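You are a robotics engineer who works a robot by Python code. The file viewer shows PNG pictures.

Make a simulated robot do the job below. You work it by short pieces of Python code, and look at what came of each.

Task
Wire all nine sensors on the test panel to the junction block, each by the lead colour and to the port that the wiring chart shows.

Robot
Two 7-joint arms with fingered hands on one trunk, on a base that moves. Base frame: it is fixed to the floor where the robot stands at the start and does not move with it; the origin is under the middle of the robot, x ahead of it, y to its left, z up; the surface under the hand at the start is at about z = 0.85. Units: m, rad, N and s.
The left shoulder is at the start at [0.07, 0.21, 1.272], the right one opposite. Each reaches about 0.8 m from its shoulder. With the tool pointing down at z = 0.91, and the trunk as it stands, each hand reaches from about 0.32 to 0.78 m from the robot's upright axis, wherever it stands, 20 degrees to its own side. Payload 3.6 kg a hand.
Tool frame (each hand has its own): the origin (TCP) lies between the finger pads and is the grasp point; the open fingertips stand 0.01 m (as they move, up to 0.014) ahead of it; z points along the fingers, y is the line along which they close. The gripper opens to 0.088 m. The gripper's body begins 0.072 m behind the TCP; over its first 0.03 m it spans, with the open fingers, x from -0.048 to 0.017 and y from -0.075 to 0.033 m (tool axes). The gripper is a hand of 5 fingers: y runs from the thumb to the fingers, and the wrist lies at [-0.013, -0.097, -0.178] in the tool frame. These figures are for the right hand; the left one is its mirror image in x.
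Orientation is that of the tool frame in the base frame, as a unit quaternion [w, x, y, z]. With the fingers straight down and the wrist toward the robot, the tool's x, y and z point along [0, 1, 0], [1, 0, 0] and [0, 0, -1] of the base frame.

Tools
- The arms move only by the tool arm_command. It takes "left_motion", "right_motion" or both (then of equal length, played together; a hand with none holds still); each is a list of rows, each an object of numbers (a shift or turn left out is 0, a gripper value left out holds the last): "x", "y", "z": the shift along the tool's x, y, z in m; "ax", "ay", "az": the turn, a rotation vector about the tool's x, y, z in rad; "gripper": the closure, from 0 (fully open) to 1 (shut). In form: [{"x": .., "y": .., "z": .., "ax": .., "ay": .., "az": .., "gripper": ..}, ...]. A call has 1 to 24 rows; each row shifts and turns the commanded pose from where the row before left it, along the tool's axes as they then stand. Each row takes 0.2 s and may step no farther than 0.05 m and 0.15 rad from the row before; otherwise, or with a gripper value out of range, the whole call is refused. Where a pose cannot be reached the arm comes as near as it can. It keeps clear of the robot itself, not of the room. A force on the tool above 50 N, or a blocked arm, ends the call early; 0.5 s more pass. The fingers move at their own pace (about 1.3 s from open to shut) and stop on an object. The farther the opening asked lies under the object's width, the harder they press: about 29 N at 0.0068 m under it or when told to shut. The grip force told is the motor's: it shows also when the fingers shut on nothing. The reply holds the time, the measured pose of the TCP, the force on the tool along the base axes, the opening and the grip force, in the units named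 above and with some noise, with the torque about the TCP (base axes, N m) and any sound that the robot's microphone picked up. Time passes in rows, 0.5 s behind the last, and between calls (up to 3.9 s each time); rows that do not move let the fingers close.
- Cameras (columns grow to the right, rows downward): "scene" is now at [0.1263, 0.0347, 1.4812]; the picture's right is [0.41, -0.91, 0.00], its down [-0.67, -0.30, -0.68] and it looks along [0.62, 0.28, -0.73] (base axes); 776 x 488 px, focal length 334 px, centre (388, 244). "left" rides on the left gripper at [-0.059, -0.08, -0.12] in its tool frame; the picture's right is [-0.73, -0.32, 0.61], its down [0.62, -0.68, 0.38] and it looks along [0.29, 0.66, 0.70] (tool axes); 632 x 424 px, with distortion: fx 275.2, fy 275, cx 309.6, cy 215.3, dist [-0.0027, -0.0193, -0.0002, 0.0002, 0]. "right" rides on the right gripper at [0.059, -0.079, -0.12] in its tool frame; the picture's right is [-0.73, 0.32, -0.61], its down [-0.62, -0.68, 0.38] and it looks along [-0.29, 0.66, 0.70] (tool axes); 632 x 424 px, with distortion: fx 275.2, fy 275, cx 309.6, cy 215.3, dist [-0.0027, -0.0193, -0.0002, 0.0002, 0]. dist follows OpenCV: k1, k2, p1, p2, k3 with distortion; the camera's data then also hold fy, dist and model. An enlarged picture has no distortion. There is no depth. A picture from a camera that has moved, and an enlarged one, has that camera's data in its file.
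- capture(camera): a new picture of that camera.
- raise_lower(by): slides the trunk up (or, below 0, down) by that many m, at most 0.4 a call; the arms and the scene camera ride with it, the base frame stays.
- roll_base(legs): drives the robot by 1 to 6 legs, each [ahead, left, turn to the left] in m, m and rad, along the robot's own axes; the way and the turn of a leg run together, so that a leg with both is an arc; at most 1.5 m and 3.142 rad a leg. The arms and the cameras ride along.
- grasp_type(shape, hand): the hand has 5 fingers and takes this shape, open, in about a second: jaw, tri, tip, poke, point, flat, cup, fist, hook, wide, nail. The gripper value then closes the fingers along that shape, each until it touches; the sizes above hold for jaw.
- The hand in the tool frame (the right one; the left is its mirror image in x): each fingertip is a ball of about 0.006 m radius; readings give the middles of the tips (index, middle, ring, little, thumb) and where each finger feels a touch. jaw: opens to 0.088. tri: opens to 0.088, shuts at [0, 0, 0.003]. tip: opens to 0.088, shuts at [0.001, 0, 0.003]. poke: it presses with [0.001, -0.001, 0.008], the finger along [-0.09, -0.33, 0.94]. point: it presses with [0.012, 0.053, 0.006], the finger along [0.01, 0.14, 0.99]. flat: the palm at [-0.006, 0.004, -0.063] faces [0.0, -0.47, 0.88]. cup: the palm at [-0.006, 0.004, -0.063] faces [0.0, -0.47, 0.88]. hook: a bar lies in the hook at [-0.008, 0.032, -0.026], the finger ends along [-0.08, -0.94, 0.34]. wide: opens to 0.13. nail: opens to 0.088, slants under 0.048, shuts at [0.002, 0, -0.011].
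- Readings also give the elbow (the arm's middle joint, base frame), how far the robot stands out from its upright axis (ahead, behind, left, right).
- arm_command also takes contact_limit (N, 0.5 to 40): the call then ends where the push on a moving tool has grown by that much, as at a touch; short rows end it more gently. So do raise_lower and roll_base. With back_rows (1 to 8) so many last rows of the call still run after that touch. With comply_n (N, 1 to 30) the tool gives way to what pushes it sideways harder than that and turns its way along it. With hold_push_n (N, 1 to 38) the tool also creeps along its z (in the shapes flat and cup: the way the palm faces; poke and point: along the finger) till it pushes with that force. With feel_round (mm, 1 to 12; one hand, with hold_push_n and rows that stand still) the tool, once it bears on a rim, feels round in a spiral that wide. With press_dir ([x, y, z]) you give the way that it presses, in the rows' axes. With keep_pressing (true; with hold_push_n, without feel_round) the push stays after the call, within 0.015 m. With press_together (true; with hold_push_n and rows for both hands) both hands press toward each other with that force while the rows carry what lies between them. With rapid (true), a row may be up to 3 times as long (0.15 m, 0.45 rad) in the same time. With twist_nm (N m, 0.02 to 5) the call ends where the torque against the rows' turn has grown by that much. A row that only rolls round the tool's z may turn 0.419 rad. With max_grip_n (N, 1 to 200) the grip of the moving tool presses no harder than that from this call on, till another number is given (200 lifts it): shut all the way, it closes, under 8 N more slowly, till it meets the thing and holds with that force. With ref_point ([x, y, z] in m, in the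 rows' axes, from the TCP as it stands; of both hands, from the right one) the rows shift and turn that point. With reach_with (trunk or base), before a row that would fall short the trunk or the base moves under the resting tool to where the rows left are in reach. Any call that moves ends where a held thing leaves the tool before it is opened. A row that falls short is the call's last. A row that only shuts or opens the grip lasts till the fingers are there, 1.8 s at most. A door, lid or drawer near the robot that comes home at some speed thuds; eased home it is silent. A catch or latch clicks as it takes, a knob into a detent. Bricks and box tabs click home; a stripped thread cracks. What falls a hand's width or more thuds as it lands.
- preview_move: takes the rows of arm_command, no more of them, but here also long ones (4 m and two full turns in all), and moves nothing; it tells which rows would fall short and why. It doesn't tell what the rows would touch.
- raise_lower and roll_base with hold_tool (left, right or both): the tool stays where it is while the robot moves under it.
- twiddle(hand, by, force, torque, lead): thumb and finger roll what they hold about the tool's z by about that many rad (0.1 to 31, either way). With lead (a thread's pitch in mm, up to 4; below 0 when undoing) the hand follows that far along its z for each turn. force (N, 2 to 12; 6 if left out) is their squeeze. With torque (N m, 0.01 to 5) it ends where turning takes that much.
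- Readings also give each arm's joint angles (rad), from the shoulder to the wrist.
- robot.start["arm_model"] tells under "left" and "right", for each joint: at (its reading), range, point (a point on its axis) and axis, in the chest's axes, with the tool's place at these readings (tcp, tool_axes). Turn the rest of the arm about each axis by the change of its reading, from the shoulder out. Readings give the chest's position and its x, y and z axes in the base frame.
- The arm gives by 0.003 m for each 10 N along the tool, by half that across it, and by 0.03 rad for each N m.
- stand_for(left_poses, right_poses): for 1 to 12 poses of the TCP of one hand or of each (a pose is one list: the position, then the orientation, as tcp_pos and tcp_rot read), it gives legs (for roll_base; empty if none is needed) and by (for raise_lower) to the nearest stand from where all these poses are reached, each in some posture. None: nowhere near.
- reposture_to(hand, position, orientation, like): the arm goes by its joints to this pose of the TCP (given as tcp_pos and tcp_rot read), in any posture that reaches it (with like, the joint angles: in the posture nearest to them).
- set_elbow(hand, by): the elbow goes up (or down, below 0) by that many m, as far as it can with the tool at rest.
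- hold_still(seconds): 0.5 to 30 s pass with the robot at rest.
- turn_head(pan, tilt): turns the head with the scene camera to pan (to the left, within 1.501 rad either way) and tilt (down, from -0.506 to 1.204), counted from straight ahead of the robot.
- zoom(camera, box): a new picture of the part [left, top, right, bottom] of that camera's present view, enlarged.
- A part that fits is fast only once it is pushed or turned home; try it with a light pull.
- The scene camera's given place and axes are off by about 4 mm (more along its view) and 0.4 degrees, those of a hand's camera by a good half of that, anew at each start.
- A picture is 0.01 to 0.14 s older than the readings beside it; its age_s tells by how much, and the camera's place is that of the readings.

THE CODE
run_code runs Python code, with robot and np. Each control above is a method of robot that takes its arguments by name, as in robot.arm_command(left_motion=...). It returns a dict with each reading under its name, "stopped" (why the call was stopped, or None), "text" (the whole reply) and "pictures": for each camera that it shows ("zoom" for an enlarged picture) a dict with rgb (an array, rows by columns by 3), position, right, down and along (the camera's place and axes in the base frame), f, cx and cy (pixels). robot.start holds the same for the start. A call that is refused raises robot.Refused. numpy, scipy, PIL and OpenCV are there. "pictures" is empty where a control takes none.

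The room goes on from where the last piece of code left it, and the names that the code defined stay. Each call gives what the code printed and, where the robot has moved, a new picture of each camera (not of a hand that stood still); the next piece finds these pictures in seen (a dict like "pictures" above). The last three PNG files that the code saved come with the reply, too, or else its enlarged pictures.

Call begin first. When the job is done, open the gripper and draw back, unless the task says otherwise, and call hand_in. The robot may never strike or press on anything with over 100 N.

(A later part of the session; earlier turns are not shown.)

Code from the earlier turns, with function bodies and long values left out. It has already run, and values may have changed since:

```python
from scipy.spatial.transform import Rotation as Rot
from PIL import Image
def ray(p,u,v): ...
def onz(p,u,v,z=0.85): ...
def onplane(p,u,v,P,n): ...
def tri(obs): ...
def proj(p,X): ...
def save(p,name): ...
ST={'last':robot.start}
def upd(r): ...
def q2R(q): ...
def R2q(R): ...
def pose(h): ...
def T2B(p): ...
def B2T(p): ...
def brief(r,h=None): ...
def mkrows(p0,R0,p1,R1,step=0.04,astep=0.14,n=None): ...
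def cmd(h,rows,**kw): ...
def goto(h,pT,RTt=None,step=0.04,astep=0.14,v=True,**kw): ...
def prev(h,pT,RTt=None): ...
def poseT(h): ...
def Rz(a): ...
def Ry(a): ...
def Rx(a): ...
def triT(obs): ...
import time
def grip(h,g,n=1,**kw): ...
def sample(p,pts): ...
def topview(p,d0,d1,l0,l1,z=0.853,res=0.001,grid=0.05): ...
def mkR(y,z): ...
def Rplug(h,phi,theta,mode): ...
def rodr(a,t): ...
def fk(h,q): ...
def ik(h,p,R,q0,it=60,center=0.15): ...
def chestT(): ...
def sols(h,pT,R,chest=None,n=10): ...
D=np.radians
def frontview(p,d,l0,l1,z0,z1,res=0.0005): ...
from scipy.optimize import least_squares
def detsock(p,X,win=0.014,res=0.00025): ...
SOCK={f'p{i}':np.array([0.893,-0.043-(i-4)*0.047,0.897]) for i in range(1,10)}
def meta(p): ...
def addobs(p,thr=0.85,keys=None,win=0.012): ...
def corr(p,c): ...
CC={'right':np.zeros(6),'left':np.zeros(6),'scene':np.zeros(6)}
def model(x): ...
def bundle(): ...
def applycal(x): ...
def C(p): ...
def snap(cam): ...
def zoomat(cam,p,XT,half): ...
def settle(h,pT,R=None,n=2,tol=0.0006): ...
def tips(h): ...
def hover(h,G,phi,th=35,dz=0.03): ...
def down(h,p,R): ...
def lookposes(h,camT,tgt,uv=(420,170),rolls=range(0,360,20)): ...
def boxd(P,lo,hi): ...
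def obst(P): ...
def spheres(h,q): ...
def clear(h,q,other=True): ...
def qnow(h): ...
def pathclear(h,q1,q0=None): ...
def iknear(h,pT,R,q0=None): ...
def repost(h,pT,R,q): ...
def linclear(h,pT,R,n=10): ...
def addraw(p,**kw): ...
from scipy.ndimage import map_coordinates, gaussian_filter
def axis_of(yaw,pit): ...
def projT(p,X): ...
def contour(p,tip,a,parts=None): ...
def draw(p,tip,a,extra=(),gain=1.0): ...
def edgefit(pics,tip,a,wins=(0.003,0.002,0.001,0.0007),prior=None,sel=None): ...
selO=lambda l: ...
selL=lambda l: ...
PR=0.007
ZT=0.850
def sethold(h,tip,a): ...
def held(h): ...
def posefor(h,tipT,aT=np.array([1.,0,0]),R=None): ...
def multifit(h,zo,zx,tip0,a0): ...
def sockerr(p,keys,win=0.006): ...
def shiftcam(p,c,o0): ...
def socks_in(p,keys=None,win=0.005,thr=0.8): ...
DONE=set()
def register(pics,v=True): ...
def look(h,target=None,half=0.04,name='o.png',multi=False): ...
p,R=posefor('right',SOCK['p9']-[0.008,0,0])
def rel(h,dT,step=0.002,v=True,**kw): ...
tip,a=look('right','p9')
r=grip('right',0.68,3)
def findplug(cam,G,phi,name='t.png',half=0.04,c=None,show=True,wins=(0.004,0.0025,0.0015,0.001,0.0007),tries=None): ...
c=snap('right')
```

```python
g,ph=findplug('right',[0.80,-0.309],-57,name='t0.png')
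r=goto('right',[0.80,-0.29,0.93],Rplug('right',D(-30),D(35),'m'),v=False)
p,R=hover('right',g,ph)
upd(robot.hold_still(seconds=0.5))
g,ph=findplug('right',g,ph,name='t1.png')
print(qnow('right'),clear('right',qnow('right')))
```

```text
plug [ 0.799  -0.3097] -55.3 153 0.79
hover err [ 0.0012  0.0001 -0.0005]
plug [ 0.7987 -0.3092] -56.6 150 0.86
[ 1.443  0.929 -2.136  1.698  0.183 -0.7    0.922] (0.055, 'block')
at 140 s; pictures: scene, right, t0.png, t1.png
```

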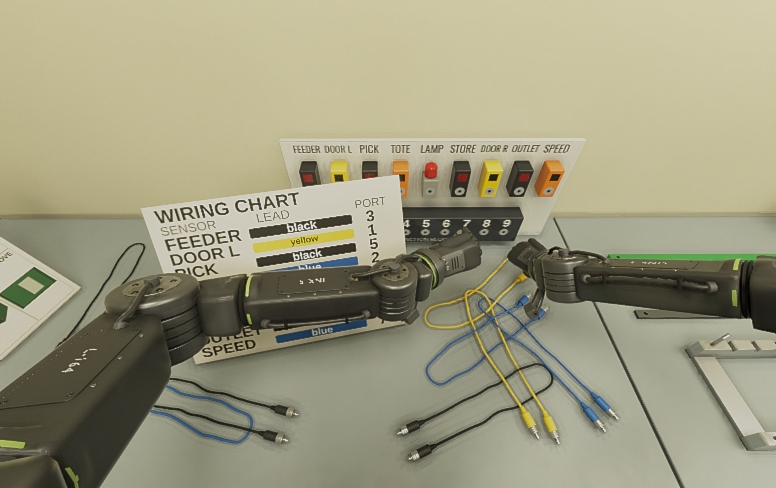

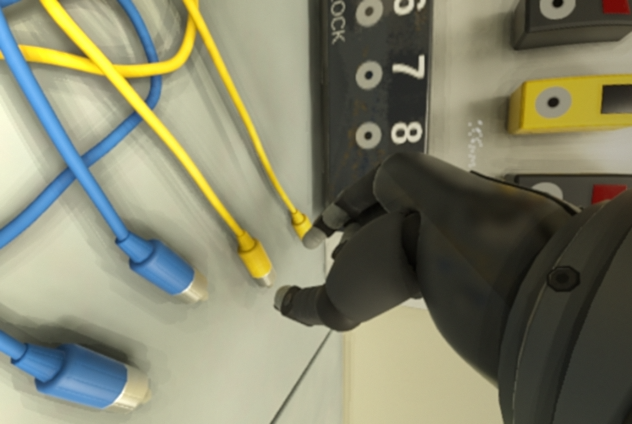

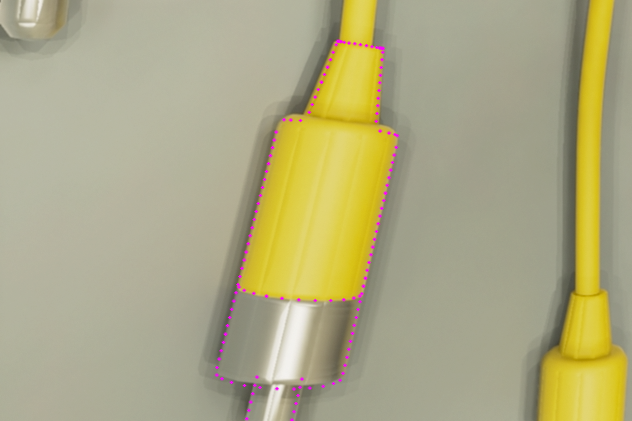

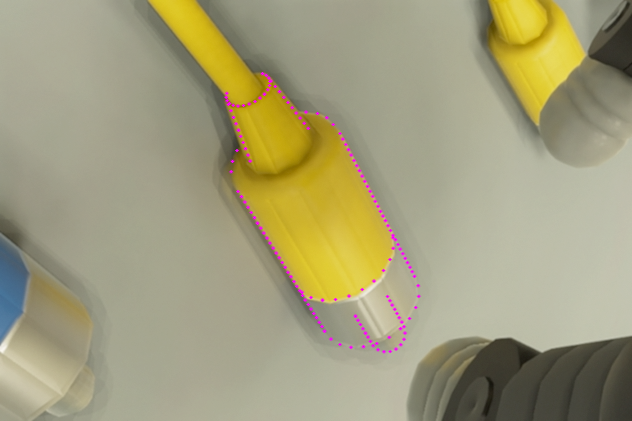

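```python
p,R=hover('right',g,ph)
r=down('right',p,R);print(tips('right'))
r=grip('right',1.0,4,max_grip_n=8); brief(r,'right');print(r['right_fingertips'])
def own(h):
    box=[250,215,356,286] if h=='right' else [263,215,369,286]
    z=robot.zoom(camera=h,box=box)['pictures']['zoom'];z['cam']=h;z=corr(z,CC[h]);z['corrected']=True;return z
def ownfit(h,z,t0=None,a0=None):
    p,R=poseT(h);sx=1 if h=='right' else -1
    if t0 is None: t0,a0=held(h)
    tc=[t for t in ST['last'].get(h+'_touch',[]) if t is not None]
    y0=0.0015
    prior=lambda t,a:np.array([((R.T@(t-a*0.03-p))[1]-y0)/0.0005])
    t,a,n,q=edgefit([z],t0,a0,wins=(0.0025,0.0015,0.001,0.0007),sel=[selO],prior=prior)
    at=R.T@a;gt=R.T@(t-a*0.03-p)
    return t,a,f"G {(gt*1000).round(1)} yaw {np.degrees(np.arcsin(at[1])):.1f} tilt {np.degrees(np.arctan2(at[2],-sx*at[0])):.1f} q {n} {q:.2f}"
a=axis_of(D(ph),0);sethold('right',np.r_[g,ZT+PR]+a*0.03,a)
ims=[]
for dT in ([0,0,0],[0,0,0.01],[0,0,0],[-0.005,0,0],[0.005,0,0],[0,0,0]):
    r=rel('right',dT,step=0.004,v=False)
    z=own('right');t,a,s=ownfit('right',z);print(s,r['right_width'],r['right_gripper_force'],r['right_fingertips'][0],r['right_fingertips'][4]);ims.append(draw(z,t,a)[:,100:520])
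Image.fromarray(np.vstack([np.hstack(ims[:3]),np.hstack(ims[3:])])).save('o.png')
```

```text
hover err [-0.0009  0.0006  0.0001]
t=145.3 stop=stopped in row 8 (right hand): the force on the tool changed by as much as was asked; the commanded pose now lies on the row's line, as far along as the tool got
 right T=[ 0.7968 -0.3088  0.8601] F=[ 0.4 -0.5  0.2] w=0.0284 g=0.0 q=[1.358, 0.88, -2.126, 1.621, 0.096, -0.7, 1.014]
  right_touch: [[0.0031, 0.0217, 0.0099], None, None, None, None]
  right joints allow a turn about the tool's z of: [0.873, -0.524]
  stopped in row 8 (right hand): the force on the tool changed by as much as was asked; the commanded pose now lies on the row's line, as far along as the tool got
[array([ 0.8144, -0.2981,  0.858 ]), array([ 0.7849, -0.297 ,  0.8962]), array([ 0.7864, -0.3046,  0.9093]), array([ 0.788 , -0.3085,  0.9205]), array([ 0.7804, -0.3217,  0.8587])]
t=146.7 stop=None
 right T=[ 0.7968 -0.3086  0.8604] F=[0.5 0.2 1.3] w=0.0093 g=4.2 q=[1.358, 0.88, -2.126, 1.621, 0.096, -0.7, 1.014]
  right_touch: [[0.0012, 0.0067, 0.0063], None, None, None, [0.0007, -0.0083, 0.0017]]
  right joints allow a turn about the tool's z of: [0.873, -0.524]
[[0.0011, 0.0094, 0.0041], [-0.0067, -0.003, -0.0417], [-0.021, -0.0058, -0.0485], [-0.0297, -0.0076, -0.0543], [-0.0001, -0.0118, 0.0025]]
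held (array([-0.0237,  0.0011,  0.021 ]), array([-0.8153, -0.0028,  0.579 ]))
G [1.7 1.7 7.7] yaw -3.4 tilt 46.1 q 55 0.82 0.0114 3.1 [0.0007, 0.0095, 0.0029] [0.0007, -0.0135, 0.0019]
G [0.7 3.6 8.4] yaw 0.7 tilt 42.4 q 43 0.81 0.011 3.5 [0.0007, 0.0095, 0.0029] [0.0007, -0.0135, 0.0019]
G [0.7 3.8 8.9] yaw 0.5 tilt 42.7 q 43 0.84 0.011 3.1 [0.0007, 0.0095, 0.0029] [0.0007, -0.0135, 0.0019]
G [7.  1.5 1.4] yaw 12.8 tilt 48.3 q 28 0.86 0.0101 3.5 [0.0011, 0.0102, 0.0034] [0.0007, -0.0135, 0.0019]
G [0.2 0.9 8.7] yaw -8.4 tilt 44.4 q 43 0.74 0.0101 3.4 [0.0011, 0.0102, 0.0034] [0.0003, -0.0116, 0.0023]
G [ 0.8 -0.2  7.2] yaw -8.5 tilt 44.7 q 44 0.73 0.0101 3.8 [0.0011, 0.0102, 0.0034] [0.0003, -0.0116, 0.0023]
at 151 s; pictures: scene, right, o.png
```

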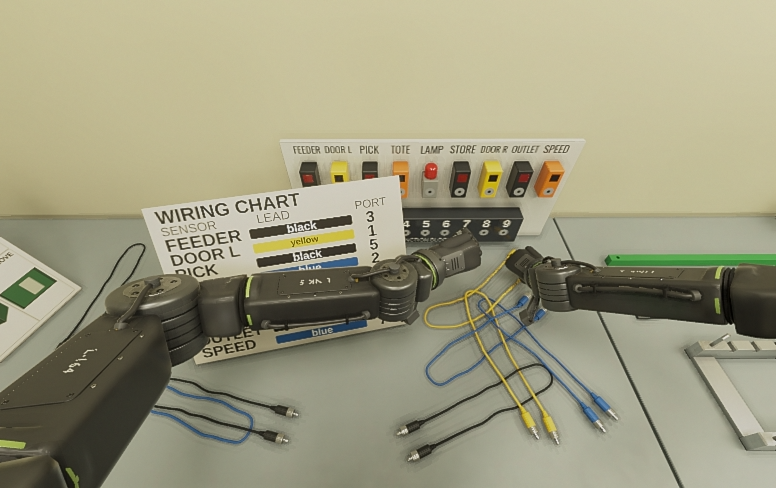

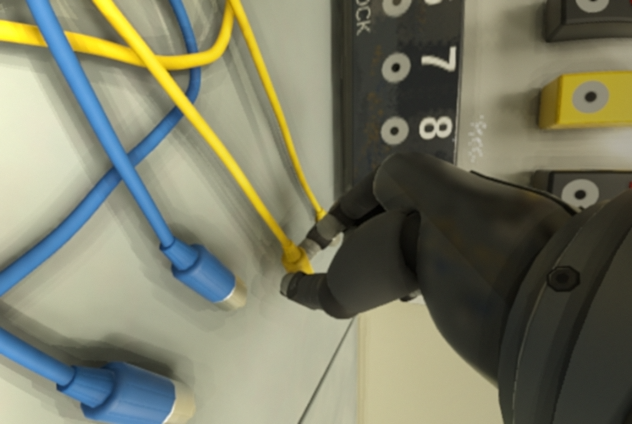

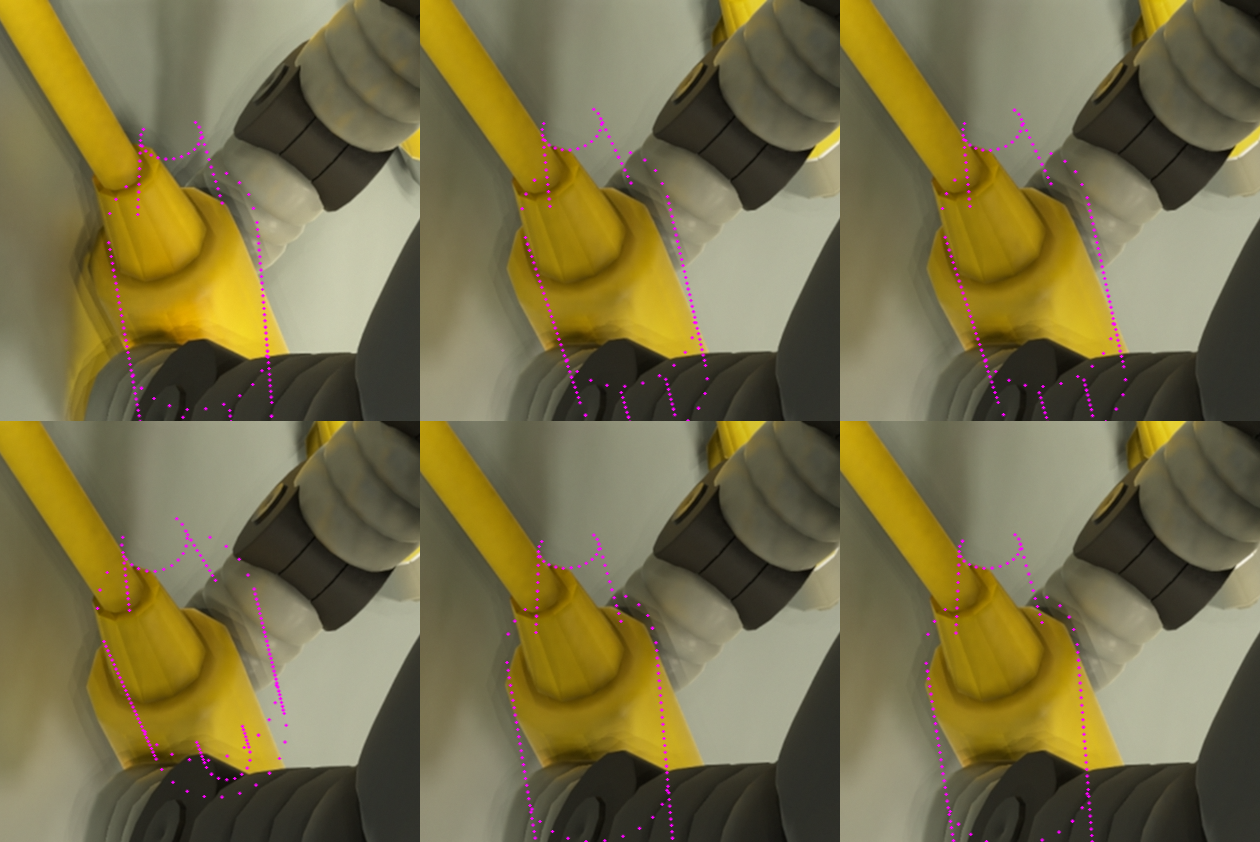

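```python
def coarse(pics,tip,a,sel,rng_m=0.005,dang=(-0.1,0,0.1),prior=None):
    """grid search over angles and 3D shift using edge strength"""
    G=[]
    for p in pics:
        sc=p['f']/np.linalg.norm(B2T(p['position'])-tip)
        im=gaussian_filter(np.sqrt(p['rgb'].astype(np.float32)+8),(sc*0.0003,sc*0.0003,0));gy,gx=np.gradient(im,axis=(0,1));G.append((gx*sc*0.001,gy*sc*0.001))
    ax=np.arange(-rng_m,rng_m+1e-6,0.0007);best=(-1,)
    y0=np.arctan2(a[1],a[0]);p0=np.arcsin(a[2]);c=tip-a*0.04
    sh=np.stack(np.meshgrid(ax,ax,ax,indexing='ij'),-1).reshape(-1,3)
    for dy in dang:
        for dp in dang:
            a1=axis_of(y0+dy,p0+dp);t1=c+a1*0.04;tot=np.zeros(len(sh))
            for p,(gx,gy),s in zip(pics,G,sel):
                P,Tn,lab=contour(p,t1,a1);ok=s(lab);P=P[ok];Tn=Tn[ok];uv=projT(p,P);t=projT(p,P+Tn*0.0005)-uv;t/=np.linalg.norm(t,axis=1)[:,None]+1e-9;nn=np.c_[-t[:,1],t[:,0]]
                duv=projT(p,c+sh)-projT(p,c);U=np.rint(uv[None]+duv[:,None]).astype(int);H,W=gx.shape[:2];u=U[...,0].clip(0,W-1);v=U[...,1].clip(0,H-1)
                g=np.linalg.norm(gx[v,u]*nn[None,:,0,None]+gy[v,u]*nn[None,:,1,None],axis=2)
                tot+=np.minimum(g,2.5).mean(1)/2.5
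            tot=tot/len(pics)-0.03*(np.linalg.norm(sh,axis=1)/0.005)**2-0.015*(dy*dy+dp*dp)/0.01
            if prior: tot-=prior(t1+sh,a1)
            k=tot.argmax()
            if tot[k]>best[0]: best=(tot[k],t1+sh[k],a1)
    return best
def ownfit(h,z,t0=None,a0=None):
    p,R=poseT(h);sx=1 if h=='right' else -1
    if t0 is None: t0,a0=held(h)
    ft=np.array(ST['last'][h+'_fingertips']);y0=(ft[0,1]+ft[4,1])/2
    s,t0,a0=coarse([z],t0,a0,[selO],prior=lambda T,a:0.05*(((T-a*0.03-p)@R[:,1]-y0)/0.001)**2)
    prior=lambda t,a:np.array([((R.T@(t-a*0.03-p))[1]-y0)/0.0003])
    t,a,n,q=edgefit([z],t0,a0,wins=(0.001,0.0007,0.0005),sel=[selO],prior=prior)
    at=R.T@a;gt=R.T@(t-a*0.03-p)
    return t,a,f"s {s:.2f} G {(gt*1000).round(1)} yaw {np.degrees(np.arcsin(at[1])):.1f} tilt {np.degrees(np.arctan2(at[2],-sx*at[0])):.1f} q {n} {q:.2f}"
z=own('right');t,a,s=ownfit('right',z);print(s);im0=draw(z,t,a)[:,100:520]
p,R=poseT('right');r=goto('right',[p[0],p[1],0.8608],R,step=0.003,v=False);r=grip('right',0.68,3)
p,R=hover('right',g,ph,th=45,dz=0.025)
upd(robot.hold_still(seconds=0.5))
g,ph=findplug('right',g,ph,name='t1.png')
p,R=hover('right',g,ph,th=45,dz=0.02)
r=down('right',p,R);print(tips('right'))
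def pdir(h,vT): return [float(v) for v in poseT(h)[1].T@np.array(vT,float)]
r=cmd('right',[{}]*4,hold_push_n=3,press_dir=pdir('right',[0,0,-1]));brief(r,'right');print(tips('right'))
r=cmd('right',[dict(gripper=1.0)]*4,hold_push_n=3,press_dir=pdir('right',[0,0,-1]),max_grip_n=12);brief(r,'right');print(tips('right'))
a=axis_of(D(ph),0);sethold('right',np.r_[g,ZT+PR]+a*0.03,a)
ims=[im0]
for dT in ([0,0,0.012],[0,0,0],[-0.005,0,0],[0.005,0,0],[0,0,0]):
    r=rel('right',dT,step=0.004,v=False)
    z=own('right');t,a,s=ownfit('right',z);print(s,r['right_width'],r['right_gripper_force'],r['right_fingertips'][0],r['right_fingertips'][4],r.get('right_touch'));ims.append(draw(z,t,a)[:,100:520])
Image.fromarray(np.vstack([np.hstack(ims[:3]),np.hstack(ims[3:])])).save('o.png')
```

```text
s 0.89 G [-0.4 -2.4  3.9] yaw 1.7 tilt 36.0 q 60 0.63
hover err [-0.0003 -0.0003 -0.    ]
plug [ 0.7964 -0.3106] -52.5 141 0.86
hover err [-0.0007 -0.0002 -0.0006]
t=161.3 stop=stopped in row 9 (right hand): the force on the tool changed by as much as was asked; the commanded pose now lies on the row's line, as far along as the tool got
 right T=[ 0.7952 -0.3108  0.8594] F=[-0.4 -0.3  1.2] w=0.0276 g=0.1 q=[1.314, 0.871, -2.135, 1.644, -0.093, -0.81, 1.021]
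  right_touch: [[0.0028, 0.0218, 0.0099], None, None, None, None]
  right joints allow a turn about the tool's z of: [0.873, -0.698]
  stopped in row 9 (right hand): the force on the tool changed by as much as was asked; the commanded pose now lies on the row's line, as far along as the tool got
[array([ 0.8123, -0.3013,  0.8572]), array([ 0.7791, -0.2948,  0.8928]), array([ 0.7799, -0.2984,  0.9077]), array([ 0.7812, -0.3027,  0.9181]), array([ 0.7804, -0.325 ,  0.8576])]
t=162.2 stop=None
 right T=[ 0.795  -0.3105  0.859 ] F=[ 0.3 -0.3  1.9] w=0.0276 g=0.0 q=[1.311, 0.869, -2.133, 1.641, -0.094, -0.812, 1.025]
  right_touch: [[0.0022, 0.0224, 0.0099], None, None, None, [0.0035, -0.0242, 0.0105]]
  right joints allow a turn about the tool's z of: [0.873, -0.698]
[array([ 0.8121, -0.3011,  0.8568]), array([ 0.7789, -0.2946,  0.8924]), array([ 0.7796, -0.2981,  0.9073]), array([ 0.781 , -0.3024,  0.9177]), array([ 0.7802, -0.3247,  0.8572])]
t=163.7 stop=None
 right T=[ 0.7954 -0.3093  0.8598] F=[0.9 0.5 3.3] w=0.0087 g=11.9 q=[1.311, 0.869, -2.133, 1.642, -0.096, -0.812, 1.023]
  right_touch: [[0.0012, 0.0074, 0.0052], None, None, None, [0.0, -0.0058, 0.0023]]
  right joints allow a turn about the tool's z of: [0.873, -0.698]
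[array([ 0.8042, -0.3042,  0.8573]), array([ 0.7785, -0.2913,  0.8957]), array([ 0.7788, -0.2969,  0.9096]), array([ 0.7806, -0.2999,  0.9192]), array([ 0.7883, -0.3163,  0.8586])]
held (array([-0.0205,  0.    ,  0.0244]), array([-0.7081,  0.0009,  0.7061]))
s 0.95 G [ 1.9 -2.3  4.2] yaw -0.9 tilt 43.9 q 60 0.72 0.0062 5.0 [-0.0004, 0.0104, 0.0043] [0.0004, -0.0111, 0.0036] [[-0.0005, 0.0068, 0.0041], None, None, None, [0.0003, -0.0072, 0.0021]]
s 0.94 G [ 2.  -2.3  4.1] yaw -1.0 tilt 43.8 q 60 0.72 0.0062 5.6 [-0.0004, 0.0104, 0.0043] [0.0004, -0.0111, 0.0036] [[-0.0006, 0.0065, 0.0038], None, None, None, [0.0001, -0.007, 0.0038]]
s 0.93 G [ 2.6 -2.   3.6] yaw -1.0 tilt 44.5 q 60 0.72 0.0062 5.2 [-0.0004, 0.0104, 0.0043] [0.0004, -0.0111, 0.0036] [[-0.0009, 0.0068, 0.0037], None, None, None, [0.0003, -0.0065, 0.0033]]
s 0.93 G [ 0.  -2.9  1.4] yaw -1.2 tilt 44.0 q 60 0.75 0.0062 5.8 [-0.0004, 0.0104, 0.0043] [0.0004, -0.0111, 0.0036] [[-0.0004, 0.0069, 0.0037], None, None, None, [0.0002, -0.0073, 0.0027]]
s 0.93 G [ 0.2 -2.9  1.4] yaw -0.3 tilt 45.9 q 60 0.67 0.0062 5.6 [-0.0004, 0.0104, 0.0043] [0.0004, -0.0111, 0.0036] [[0.0003, 0.0069, 0.0044], None, None, None, [-0.0001, -0.007, 0.0033]]
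at 167 s; pictures: scene, right, t1.png, o.png
```

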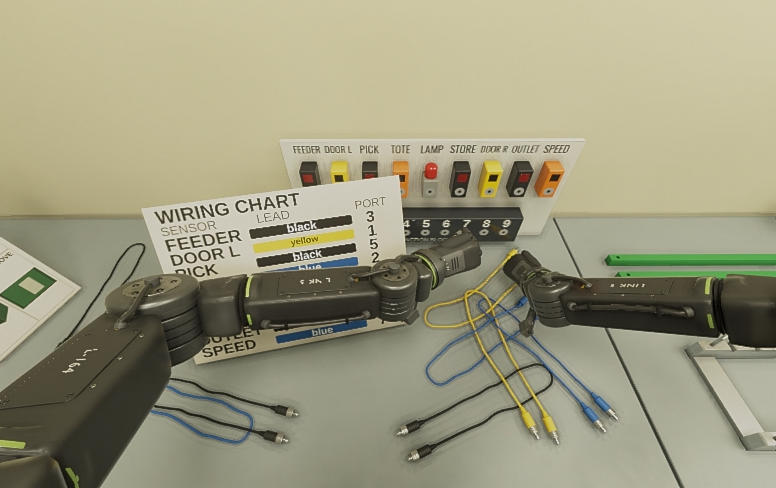

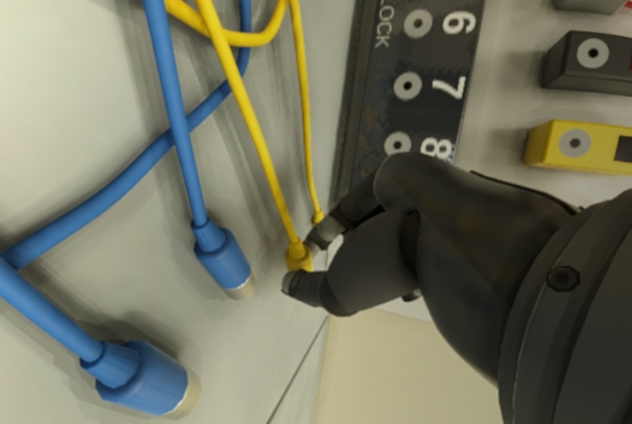

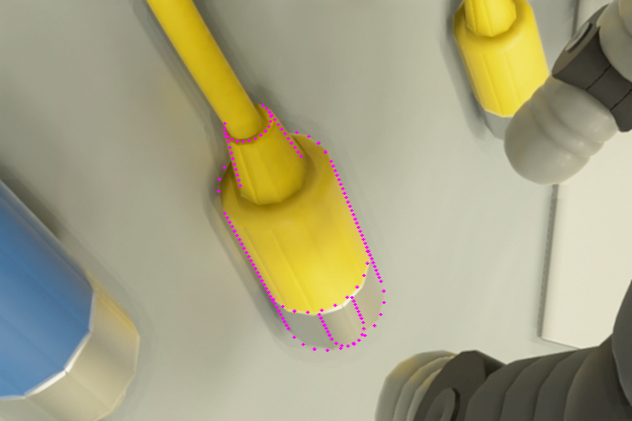

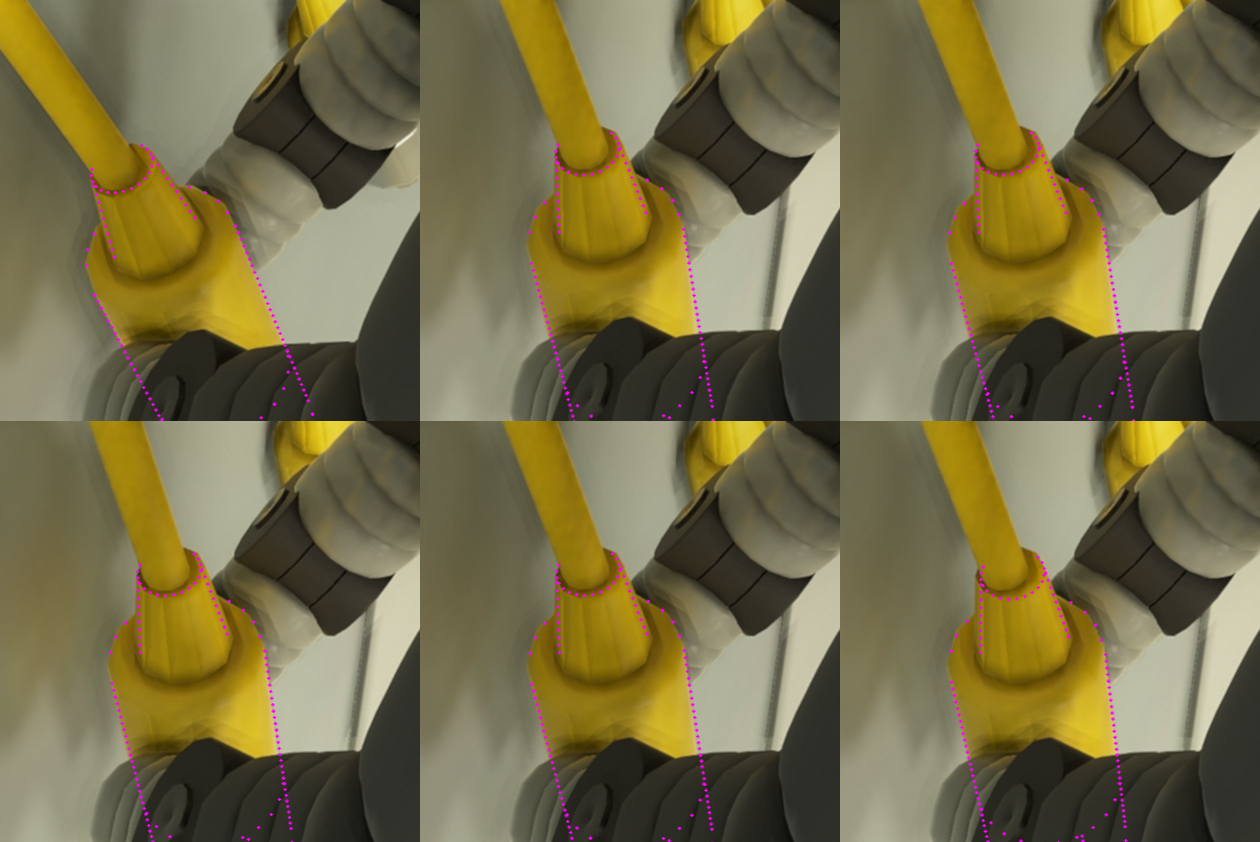

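```python
ims=[]
for mg in (12,12,12):
    r=grip('right',1.0,5,max_grip_n=mg)
    z=own('right');t,a,s=ownfit('right',z);print(s,r['right_width'],r['right_gripper_force'],r['right_fingertips'][0],r['right_fingertips'][4],r.get('right_touch'));ims.append(draw(z,t,a)[:,100:520])
print(r['text'][-600:])
Image.fromarray(np.hstack(ims)).save('o.png')
```

```text
s 0.93 G [ 0.2 -3.   1.3] yaw -0.4 tilt 45.6 q 60 0.70 0.0062 5.5 [-0.0004, 0.0104, 0.0043] [0.0004, -0.0111, 0.0036] [[0.0008, 0.0072, 0.0043], None, None, None, [-0.0001, -0.0063, 0.0025]]
s 0.93 G [ 0.2 -3.1  1.2] yaw -0.6 tilt 45.4 q 60 0.70 0.0062 5.2 [-0.0004, 0.0104, 0.0043] [0.0004, -0.0111, 0.0036] [[-0.0001, 0.0069, 0.0039], None, None, None, [0.0, -0.0071, 0.0037]]
s 0.91 G [ 0.3 -3.   1.4] yaw -0.5 tilt 45.5 q 60 0.70 0.0062 5.3 [-0.0004, 0.0104, 0.0043] [0.0004, -0.0111, 0.0036] [[0.0007, 0.0068, 0.0043], None, None, None, [-0.0002, -0.0072, 0.0026]]
], [-0.0306, -0.0046, -0.0585], [0.0004, -0.0111, 0.0036]]
right_touch: [[0.0007, 0.0068, 0.0043], -, -, -, [-0.0002, -0.0072, 0.0026]]
right_joint angles: [1.333, 0.888, -2.128, 1.676, -0.066, -0.817, 0.99]
right_elbow: [0.598, -0.2716, 1.2009]
right joints allow a turn about the tool's z of: [0.873, -0.698]
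trunk travel left (down, up): [-0.803, 0.137]
robot x, y, heading: [0.2131, 0.0663, 0.288]
stands out: [0.595, 0.267, 0.326, 0.511]
chest position: [0.2172, 0.0641, 1.2668]
chest axes: [[0.958, 0.2866, -0.003], [-0.2866, 0.958, 0.0011], [0.0032, -0.0002, 1.0]]
head pan, tilt: [0.0, 0.852]
at 170 s; pictures: scene, o.png
```

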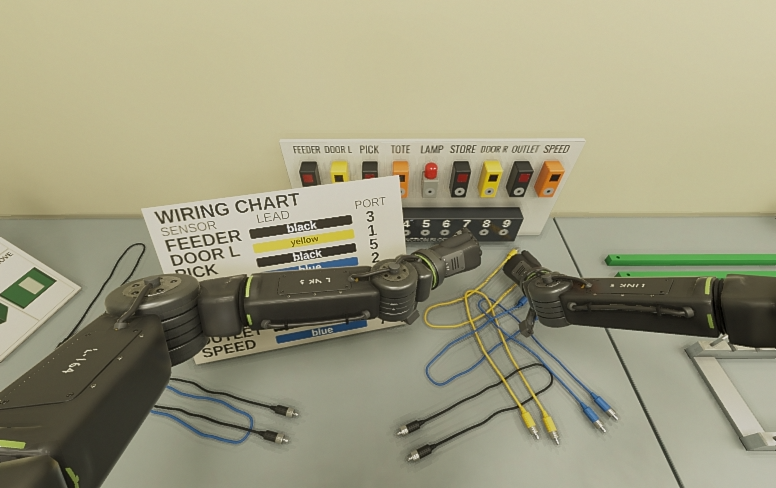

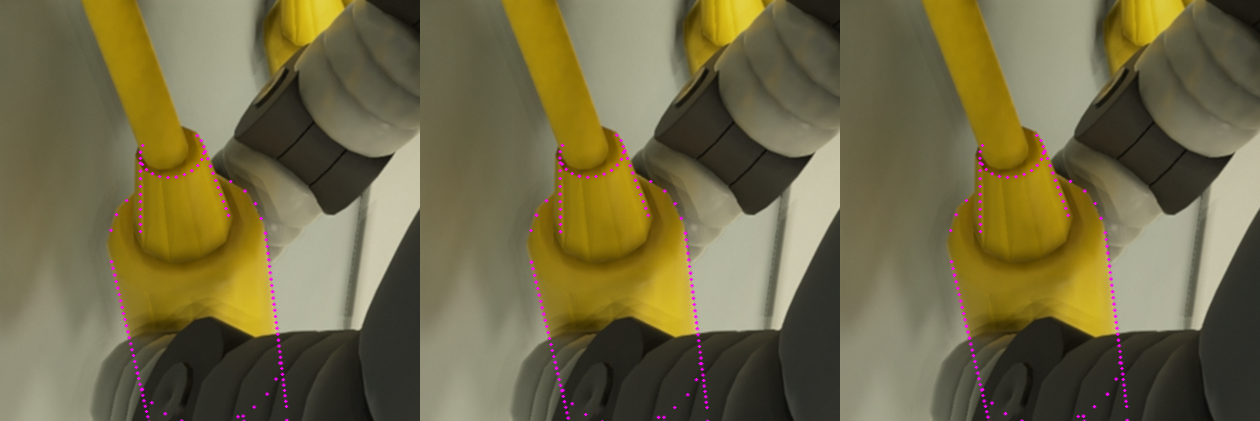

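```python
def look(h,target=None,half=0.04,name='o.png',rng_m=0.004):
    h2='left' if h=='right' else 'right';tip0,a0=held(h)
    co=snap(h);zo=zoomat(h,co,tip0-a0*0.035,0.03);cx=snap(h2);zx=zoomat(h2,cx,tip0-a0*0.015,half)
    c=register([co,zo]);zo=shiftcam(zo,c,None)
    c2=register([cx,zx]);zx=shiftcam(zx,c2,None)
    s,t1,a1=coarse([zo,zx],tip0,a0,[selO,selO],rng_m=rng_m,dang=(-0.07,0,0.07))
    tip,a,n,q=edgefit([zo,zx],t1,a1,wins=(0.0012,0.0008,0.0006),sel=[selO,selO])
    print(f'fit s={s:.2f}','yaw,pitch',np.degrees([np.arctan2(a[1],a[0]),np.arcsin(a[2])]).round(1),n,round(q,2),'moved',((tip-tip0)*1000).round(1))
    ex=[] if target is None else [SOCK[target]]
    if target: print('tip-socket mm',((tip-SOCK[target])*1000).round(1))
    Image.fromarray(np.hstack([draw(zo,tip,a,ex,gain=1.5),draw(zx,tip,a,ex,gain=1.5)])).save(name)
    ST['zo'],ST['zx']=zo,zx
    return tip,a
r=rel('right',[0,0,0.035],step=0.01,v=False)
p,R=posefor('right',SOCK['p9']-[0.045,0,0],R=Rplug('right',0,D(45),'m'))
r=goto('right',p,R,step=0.01,astep=0.07)
p,R=posefor('right',SOCK['p9']-[0.012,0,0])
r=goto('right',p,R,step=0.005)
upd(robot.hold_still(seconds=1.0))
tip,a=look('right','p9')
```

```text
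t=174.8 stop=None
 right T=[ 0.8169 -0.2762  0.905 ] F=[0.7 0.9 0.5] w=0.0074 g=5.6 q=[1.157, 1.021, -1.71, 1.422, -0.536, 0.307, 0.728]
  right_touch: [[0.0012, 0.0076, 0.0043], None, None, None, [0.001, -0.0057, 0.0036]]
  right joints allow a turn about the tool's z of: [2.094, -2.443]
  err [-0.0008  0.0003 -0.0001] 0.3
t=176.6 stop=None
 right T=[ 0.8512 -0.2784  0.906 ] F=[ 0.2  0.  -0.8] w=0.0069 g=5.2 q=[1.147, 0.922, -1.658, 1.243, -0.511, 0.401, 0.691]
  right_touch: [[0.0014, 0.0065, 0.0041], None, None, None, [-0.0008, -0.0064, 0.0033]]
  right joints allow a turn about the tool's z of: [2.094, -2.443]
  err [ 0.0005 -0.0019  0.0009] 0.7
 reg right ['p3', 'p4', 'p5', 'p6', 'DOOR L', 'PICK', 'TOTE', 'LAMP'] [-0.4 -0.7 -0.8] [-0.06 -0.04 -0.03]
 reg left ['p5', 'p6', 'p7', 'p8', 'p9', 'STORE', 'DOOR R', 'SPEED', 'p9'] [-0.1  0.6 -0. ] [-0.05 -0.01 -0.04]
fit s=0.60 yaw,pitch [0.3 1.5] 93 0.65 moved [-3.4  0.1 -3. ]
tip-socket mm [-14.9  -1.9  -1.8]
at 178 s; pictures: scene, right, o.png
```

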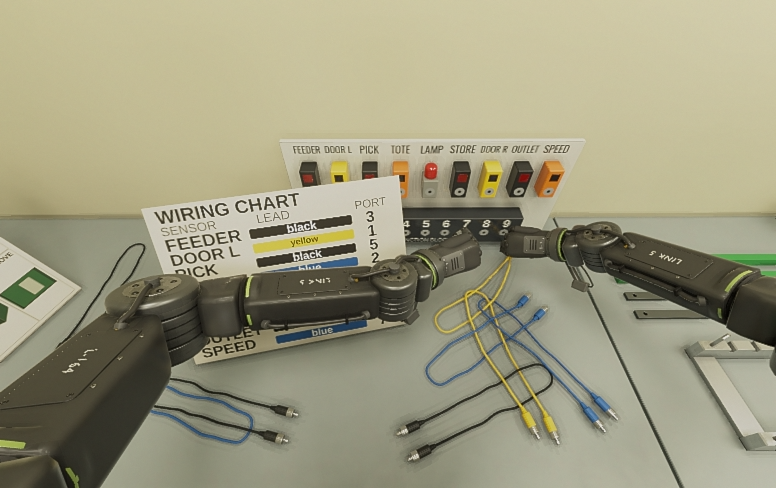

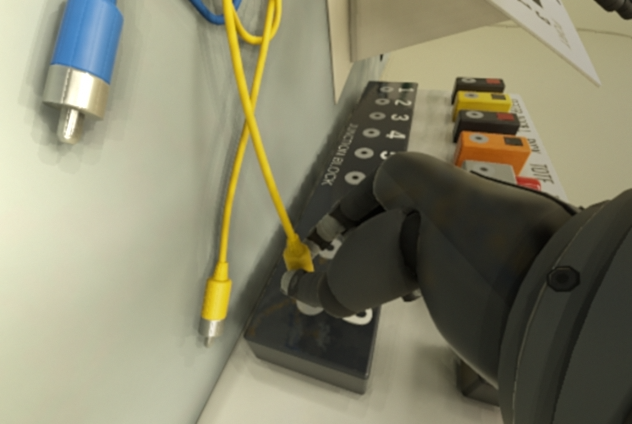

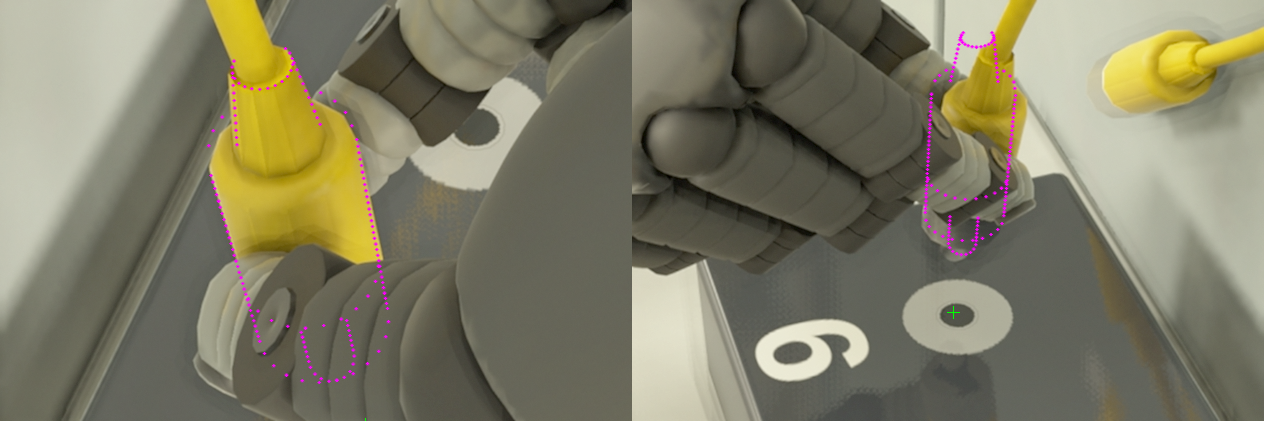

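```python
def coarse(pics,tip,a,sel,rng_m=0.004,dys=(-0.1,-0.05,0,0.05,0.1),dps=(-0.1,-0.05,0,0.05,0.1,0.15,0.2,0.25),prior=None,piv=0.031,step=0.0008):
    G=[]
    for p in pics:
        sc=p['f']/np.linalg.norm(B2T(p['position'])-tip)
        im=gaussian_filter(np.sqrt(p['rgb'].astype(np.float32)+8),(sc*0.00035,sc*0.00035,0));gy,gx=np.gradient(im,axis=(0,1));G.append((gx*sc*0.001,gy*sc*0.001))
    ax=np.arange(-rng_m,rng_m+1e-6,step);best=(-1,)
    y0=np.arctan2(a[1],a[0]);p0=np.arcsin(a[2]);c=tip-a*piv
    sh=np.stack(np.meshgrid(ax,ax,ax,indexing='ij'),-1).reshape(-1,3)
    DU=[projT(p,c-a*0.01+sh)-projT(p,c-a*0.01) for p in pics]
    for dy in dys:
        for dp in dps:
            a1=axis_of(y0+dy,p0+dp);t1=c+a1*piv;tot=np.zeros(len(sh))
            for p,(gx,gy),s,duv in zip(pics,G,sel,DU):
                P,Tn,lab=contour(p,t1,a1);ok=s(lab);P=P[ok];Tn=Tn[ok];uv=projT(p,P);t=projT(p,P+Tn*0.0005)-uv;t/=np.linalg.norm(t,axis=1)[:,None]+1e-9;nn=np.c_[-t[:,1],t[:,0]]
                U=np.rint(uv[None]+duv[:,None]).astype(int);H,W=gx.shape[:2];u=U[...,0].clip(0,W-1);v=U[...,1].clip(0,H-1)
                gn=np.linalg.norm(gx[v,u]*nn[None,:,0,None]+gy[v,u]*nn[None,:,1,None],axis=2)
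                gt=np.linalg.norm(gx[v,u]*t[None,:,0,None]+gy[v,u]*t[None,:,1,None],axis=2)
                tot+=np.clip(gn-gt,0,2.5).mean(1)/2.5
            tot=tot/len(pics)-0.03*(np.linalg.norm(sh,axis=1)/0.005)**2-0.004*(dy*dy+dp*dp)/0.01
            if prior: tot-=prior(t1+sh,a1)
            k=tot.argmax()
            if tot[k]>best[0]: best=(tot[k],t1+sh[k],a1)
    return best
def refit(h,target=None,name='o.png',tip0=None,a0=None,**kw):
    zo,zx=ST['zo'],ST['zx']
    if tip0 is None: tip0,a0=held(h)
    s,t1,a1=coarse([zo,zx],tip0,a0,[selO,selL],**kw)
    tip,a,n,q=edgefit([zo,zx],t1,a1,wins=(0.001,0.0007,0.0005),sel=[selO,selL])
    print(f'fit s={s:.2f}','yaw,pitch',np.degrees([np.arctan2(a[1],a[0]),np.arcsin(a[2])]).round(1),n,round(q,2),'moved',((tip-tip0)*1000).round(1))
    ex=[] if target is None else [SOCK[target]]
    if target: print('tip-socket mm',((tip-SOCK[target])*1000).round(1))
    if name: Image.fromarray(np.hstack([draw(zo,tip,a,ex,gain=1.5),draw(zx,tip,a,ex,gain=1.5)])).save(name)
    return tip,a
def look(h,target=None,half=0.04,name='o.png',v=False,**kw):
    h2='left' if h=='right' else 'right';tip0,a0=held(h)
    co=snap(h);zo=zoomat(h,co,tip0-a0*0.035,0.03);cx=snap(h2);zx=zoomat(h2,cx,tip0-a0*0.015,half)
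    ST['zo']=shiftcam(zo,register([co,zo],v),None);ST['zx']=shiftcam(zx,register([cx,zx],v),None)
    return refit(h,target,name,**kw)
t0=time.time();tip,a=refit('right','p9');print(time.time()-t0)
```

```text
fit s=0.59 yaw,pitch [-4.4  5.5] 119 0.66 moved [-1.5 -0.8 -1.6]
tip-socket mm [-13.   -2.8  -0.3]
6.853425741195679
at 178 s; pictures: o.png
```

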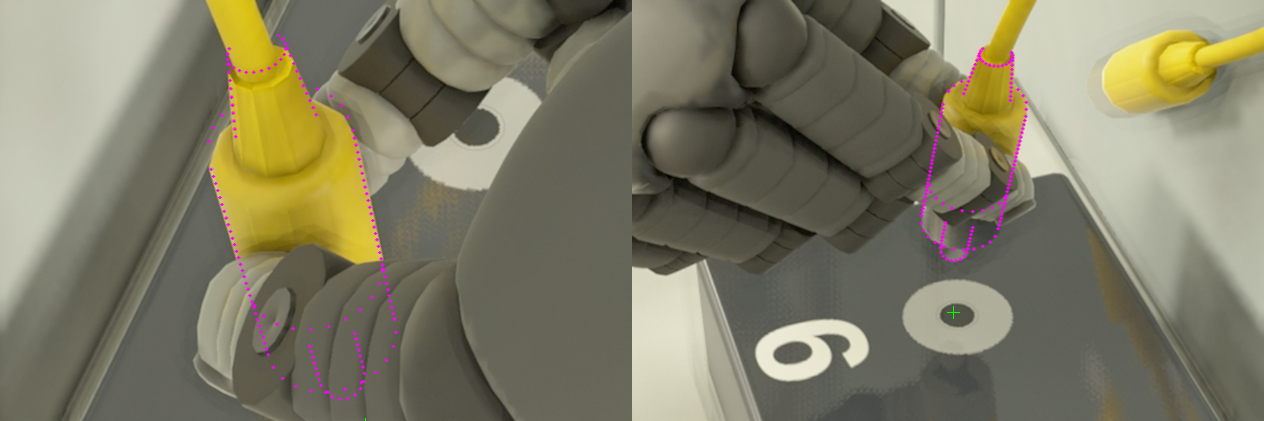

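```python
def register(pics,v=True,target=None):
    ob=[]
    for i,p in enumerate(pics): ob+=[(k,d,(3.0 if i>0 else 1.0)) for k,d in socks_in(p)]
    o=pics[0]['position']
    def res(c):
        Rr=Rot.from_rotvec(c[3:]).as_matrix();out=[c[:3]/0.0012,c[3:]/0.004]
        for k,d,wt in ob:
            d=Rr@d;w=T2B(SOCK[k])-o-c[:3];dist=w@d;out.append(wt*(w-dist*d)/(0.0002+0.001*dist))
        return np.concatenate(out)
    c=least_squares(res,np.zeros(6),loss='soft_l1',x_scale=0.001).x
    if v: print(' reg',pics[0]['cam'],[k for k,_,_ in ob],(B2T(c[:3])*1000).round(1),np.degrees(c[3:]).round(2))
    return c
sethold('right',tip,a)
p,R=posefor('right',SOCK['p9']-[0.005,0,0])
r=goto('right',p,R,step=0.002,astep=0.03)
upd(robot.hold_still(seconds=1.0))
tip,a=look('right','p9',rng_m=0.0024,dys=(-0.05,0,0.05),dps=(-0.05,0,0.05,0.1))
```

```text
held (array([-0.0183, -0.0008,  0.0244]), array([-0.7633, -0.0782,  0.6413]))
t=179.0 stop=None
 right T=[ 0.8603 -0.2764  0.9086] F=[-0.  -0.5  0.4] w=0.0068 g=5.4 q=[1.218, 0.845, -1.707, 1.089, -0.527, 0.6, 0.75]
  right_touch: [[0.0014, 0.0064, 0.0039], None, None, None, [0.0, -0.0068, 0.0033]]
  right joints allow a turn about the tool's z of: [2.443, -2.618]
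  err [ 0.0005  0.0016 -0.0006] 0.2
fit s=0.61 yaw,pitch [2.4 0.3] 120 0.63 moved [ 1.  -0.6  0.8]
tip-socket mm [-3.5  1.2  0.2]
at 180 s; pictures: scene, right, o.png
```

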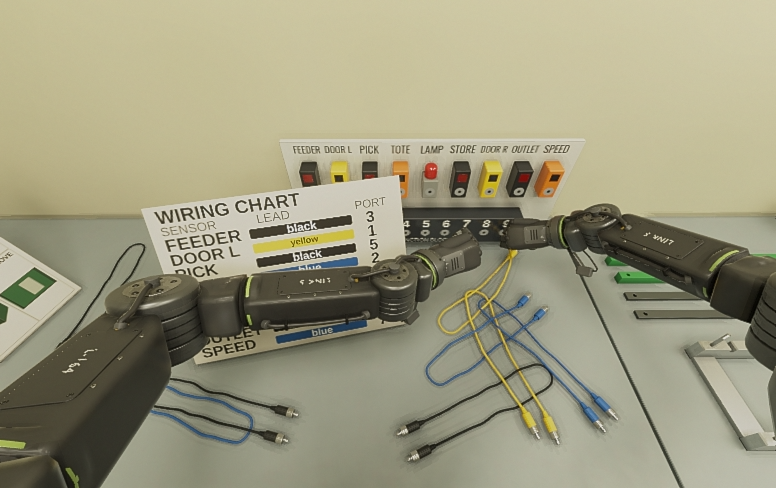

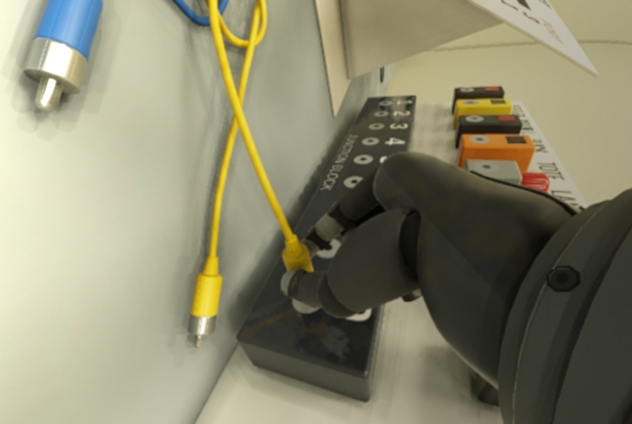

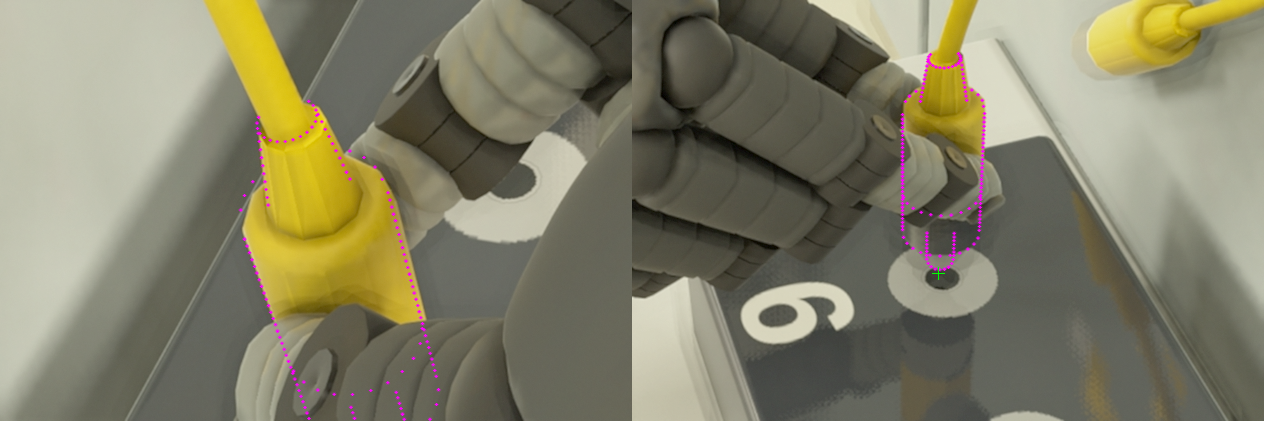

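```python
for cam,keys in (('left',['p5','p6','p7','p8']),('right',['p4','p5','p6','TOTE']),('scene',['STORE','DOOR R','OUTLET'])):
    c=snap(cam)
    for k in keys:
        uv,s=detsock(c,SOCK[k],0.006);z=zoomat(cam,c,SOCK[k],0.02);uz,sz=detsock(z,SOCK[k],0.006)
        o,d=ray(z,*uz);print(cam,k,(uv-proj(c,o+d*0.3)).round(2),round(s,2),round(sz,2),round(z['f']/c['f'],1))
```

```text
left p5 [-0.44 -0.37] 0.96 0.91 5.2
left p6 [-0.55 -0.47] 0.97 0.9 5.7
left p7 [-0.56 -0.52] 0.97 0.91 5.9
left p8 [-0.53 -0.46] 0.98 0.91 5.9
right p4 [-0.56 -0.66] 0.87 0.93 5.9
right p5 [-0.55 -0.53] 0.94 0.93 5.9
right p6 [-0.27 -0.45] 0.64 0.64 6.0
right TOTE [-0.49 -0.49] 0.91 0.91 5.8
scene STORE [-0.43 -0.39] 0.95 0.9 6.0
scene DOOR R [-0.43 -0.36] 0.97 0.92 6.0
scene OUTLET [-0.44 -0.39] 0.93 0.9 6.0
at 180 s; pictures: 289_zoom.png, 290_zoom.png, 291_zoom.png
```

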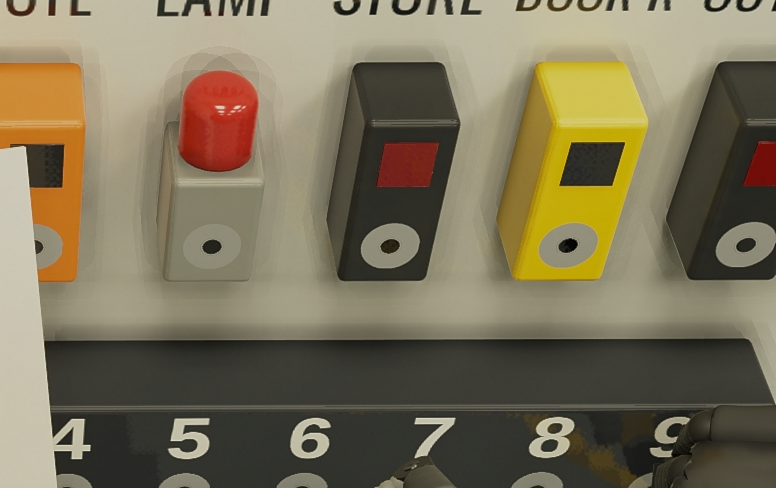

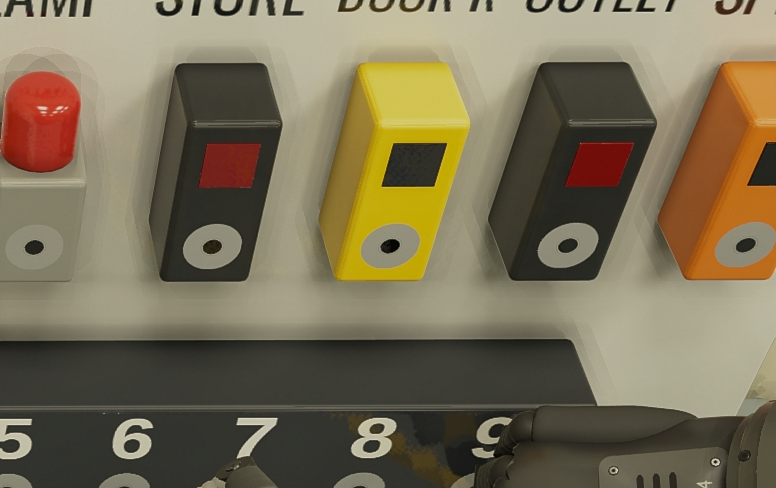

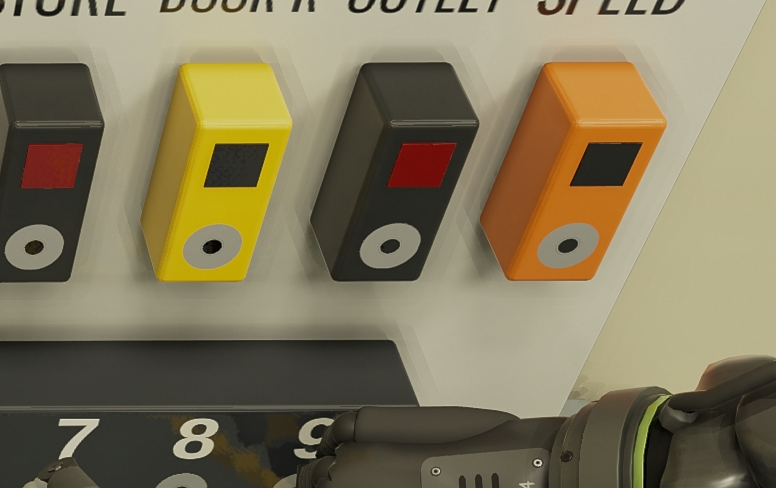

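```python
_ray0,_proj0=ray,proj
def ray(p,u,v): return _ray0(p,u+0.5,v+0.5)
def proj(p,X): return _proj0(p,X)-0.5
print(addraw(snap('right')),addraw(snap('left')))
x,e=bundle();applycal(x)
sethold('right',tip,a)
tip,a=look('right','p9',v=True,rng_m=0.0024,dys=(-0.05,0,0.05),dps=(-0.05,0,0.05))
```

```text
['p4', 'p5', 'DOOR L', 'TOTE', 'LAMP'] ['p5', 'p6', 'p7', 'p8', 'STORE', 'DOOR R', 'SPEED']
yaw 0.0009104437615216196 p5 [ 0.8941 -0.0912  0.9028] 0.046284743919749814 lamp [ 0.898  -0.0918  1.0235] 0.062164723734447105
cc [[-0.0006  0.0009 -0.0002 -0.0029 -0.0032  0.0067]
 [ 0.0031 -0.0003 -0.0025  0.0022  0.0008  0.0024]
 [ 0.0015 -0.0015 -0.0036  0.0051  0.0018  0.0024]]
norm res: median 0.5499488407300819 max [1.6768 1.6888 1.7026 1.8099 1.8695]
held (array([-0.0196, -0.0014,  0.0244]), array([-0.7704, -0.0371,  0.6365]))
 reg right ['p4', 'p5', 'DOOR L', 'PICK', 'TOTE', 'LAMP'] [-0.2  0.1 -0.4] [-0.08  0.01  0.02]
 reg left ['p5', 'p6', 'p7', 'p8', 'STORE', 'DOOR R', 'SPEED'] [-0.   0.2 -0.1] [-0.02 -0.02 -0.01]
fit s=0.70 yaw,pitch [2.5 0.7] 119 0.63 moved [-0.5 -0.6  1. ]
tip-socket mm [-3.8  0.5  0.7]
at 180 s; pictures: o.png
```

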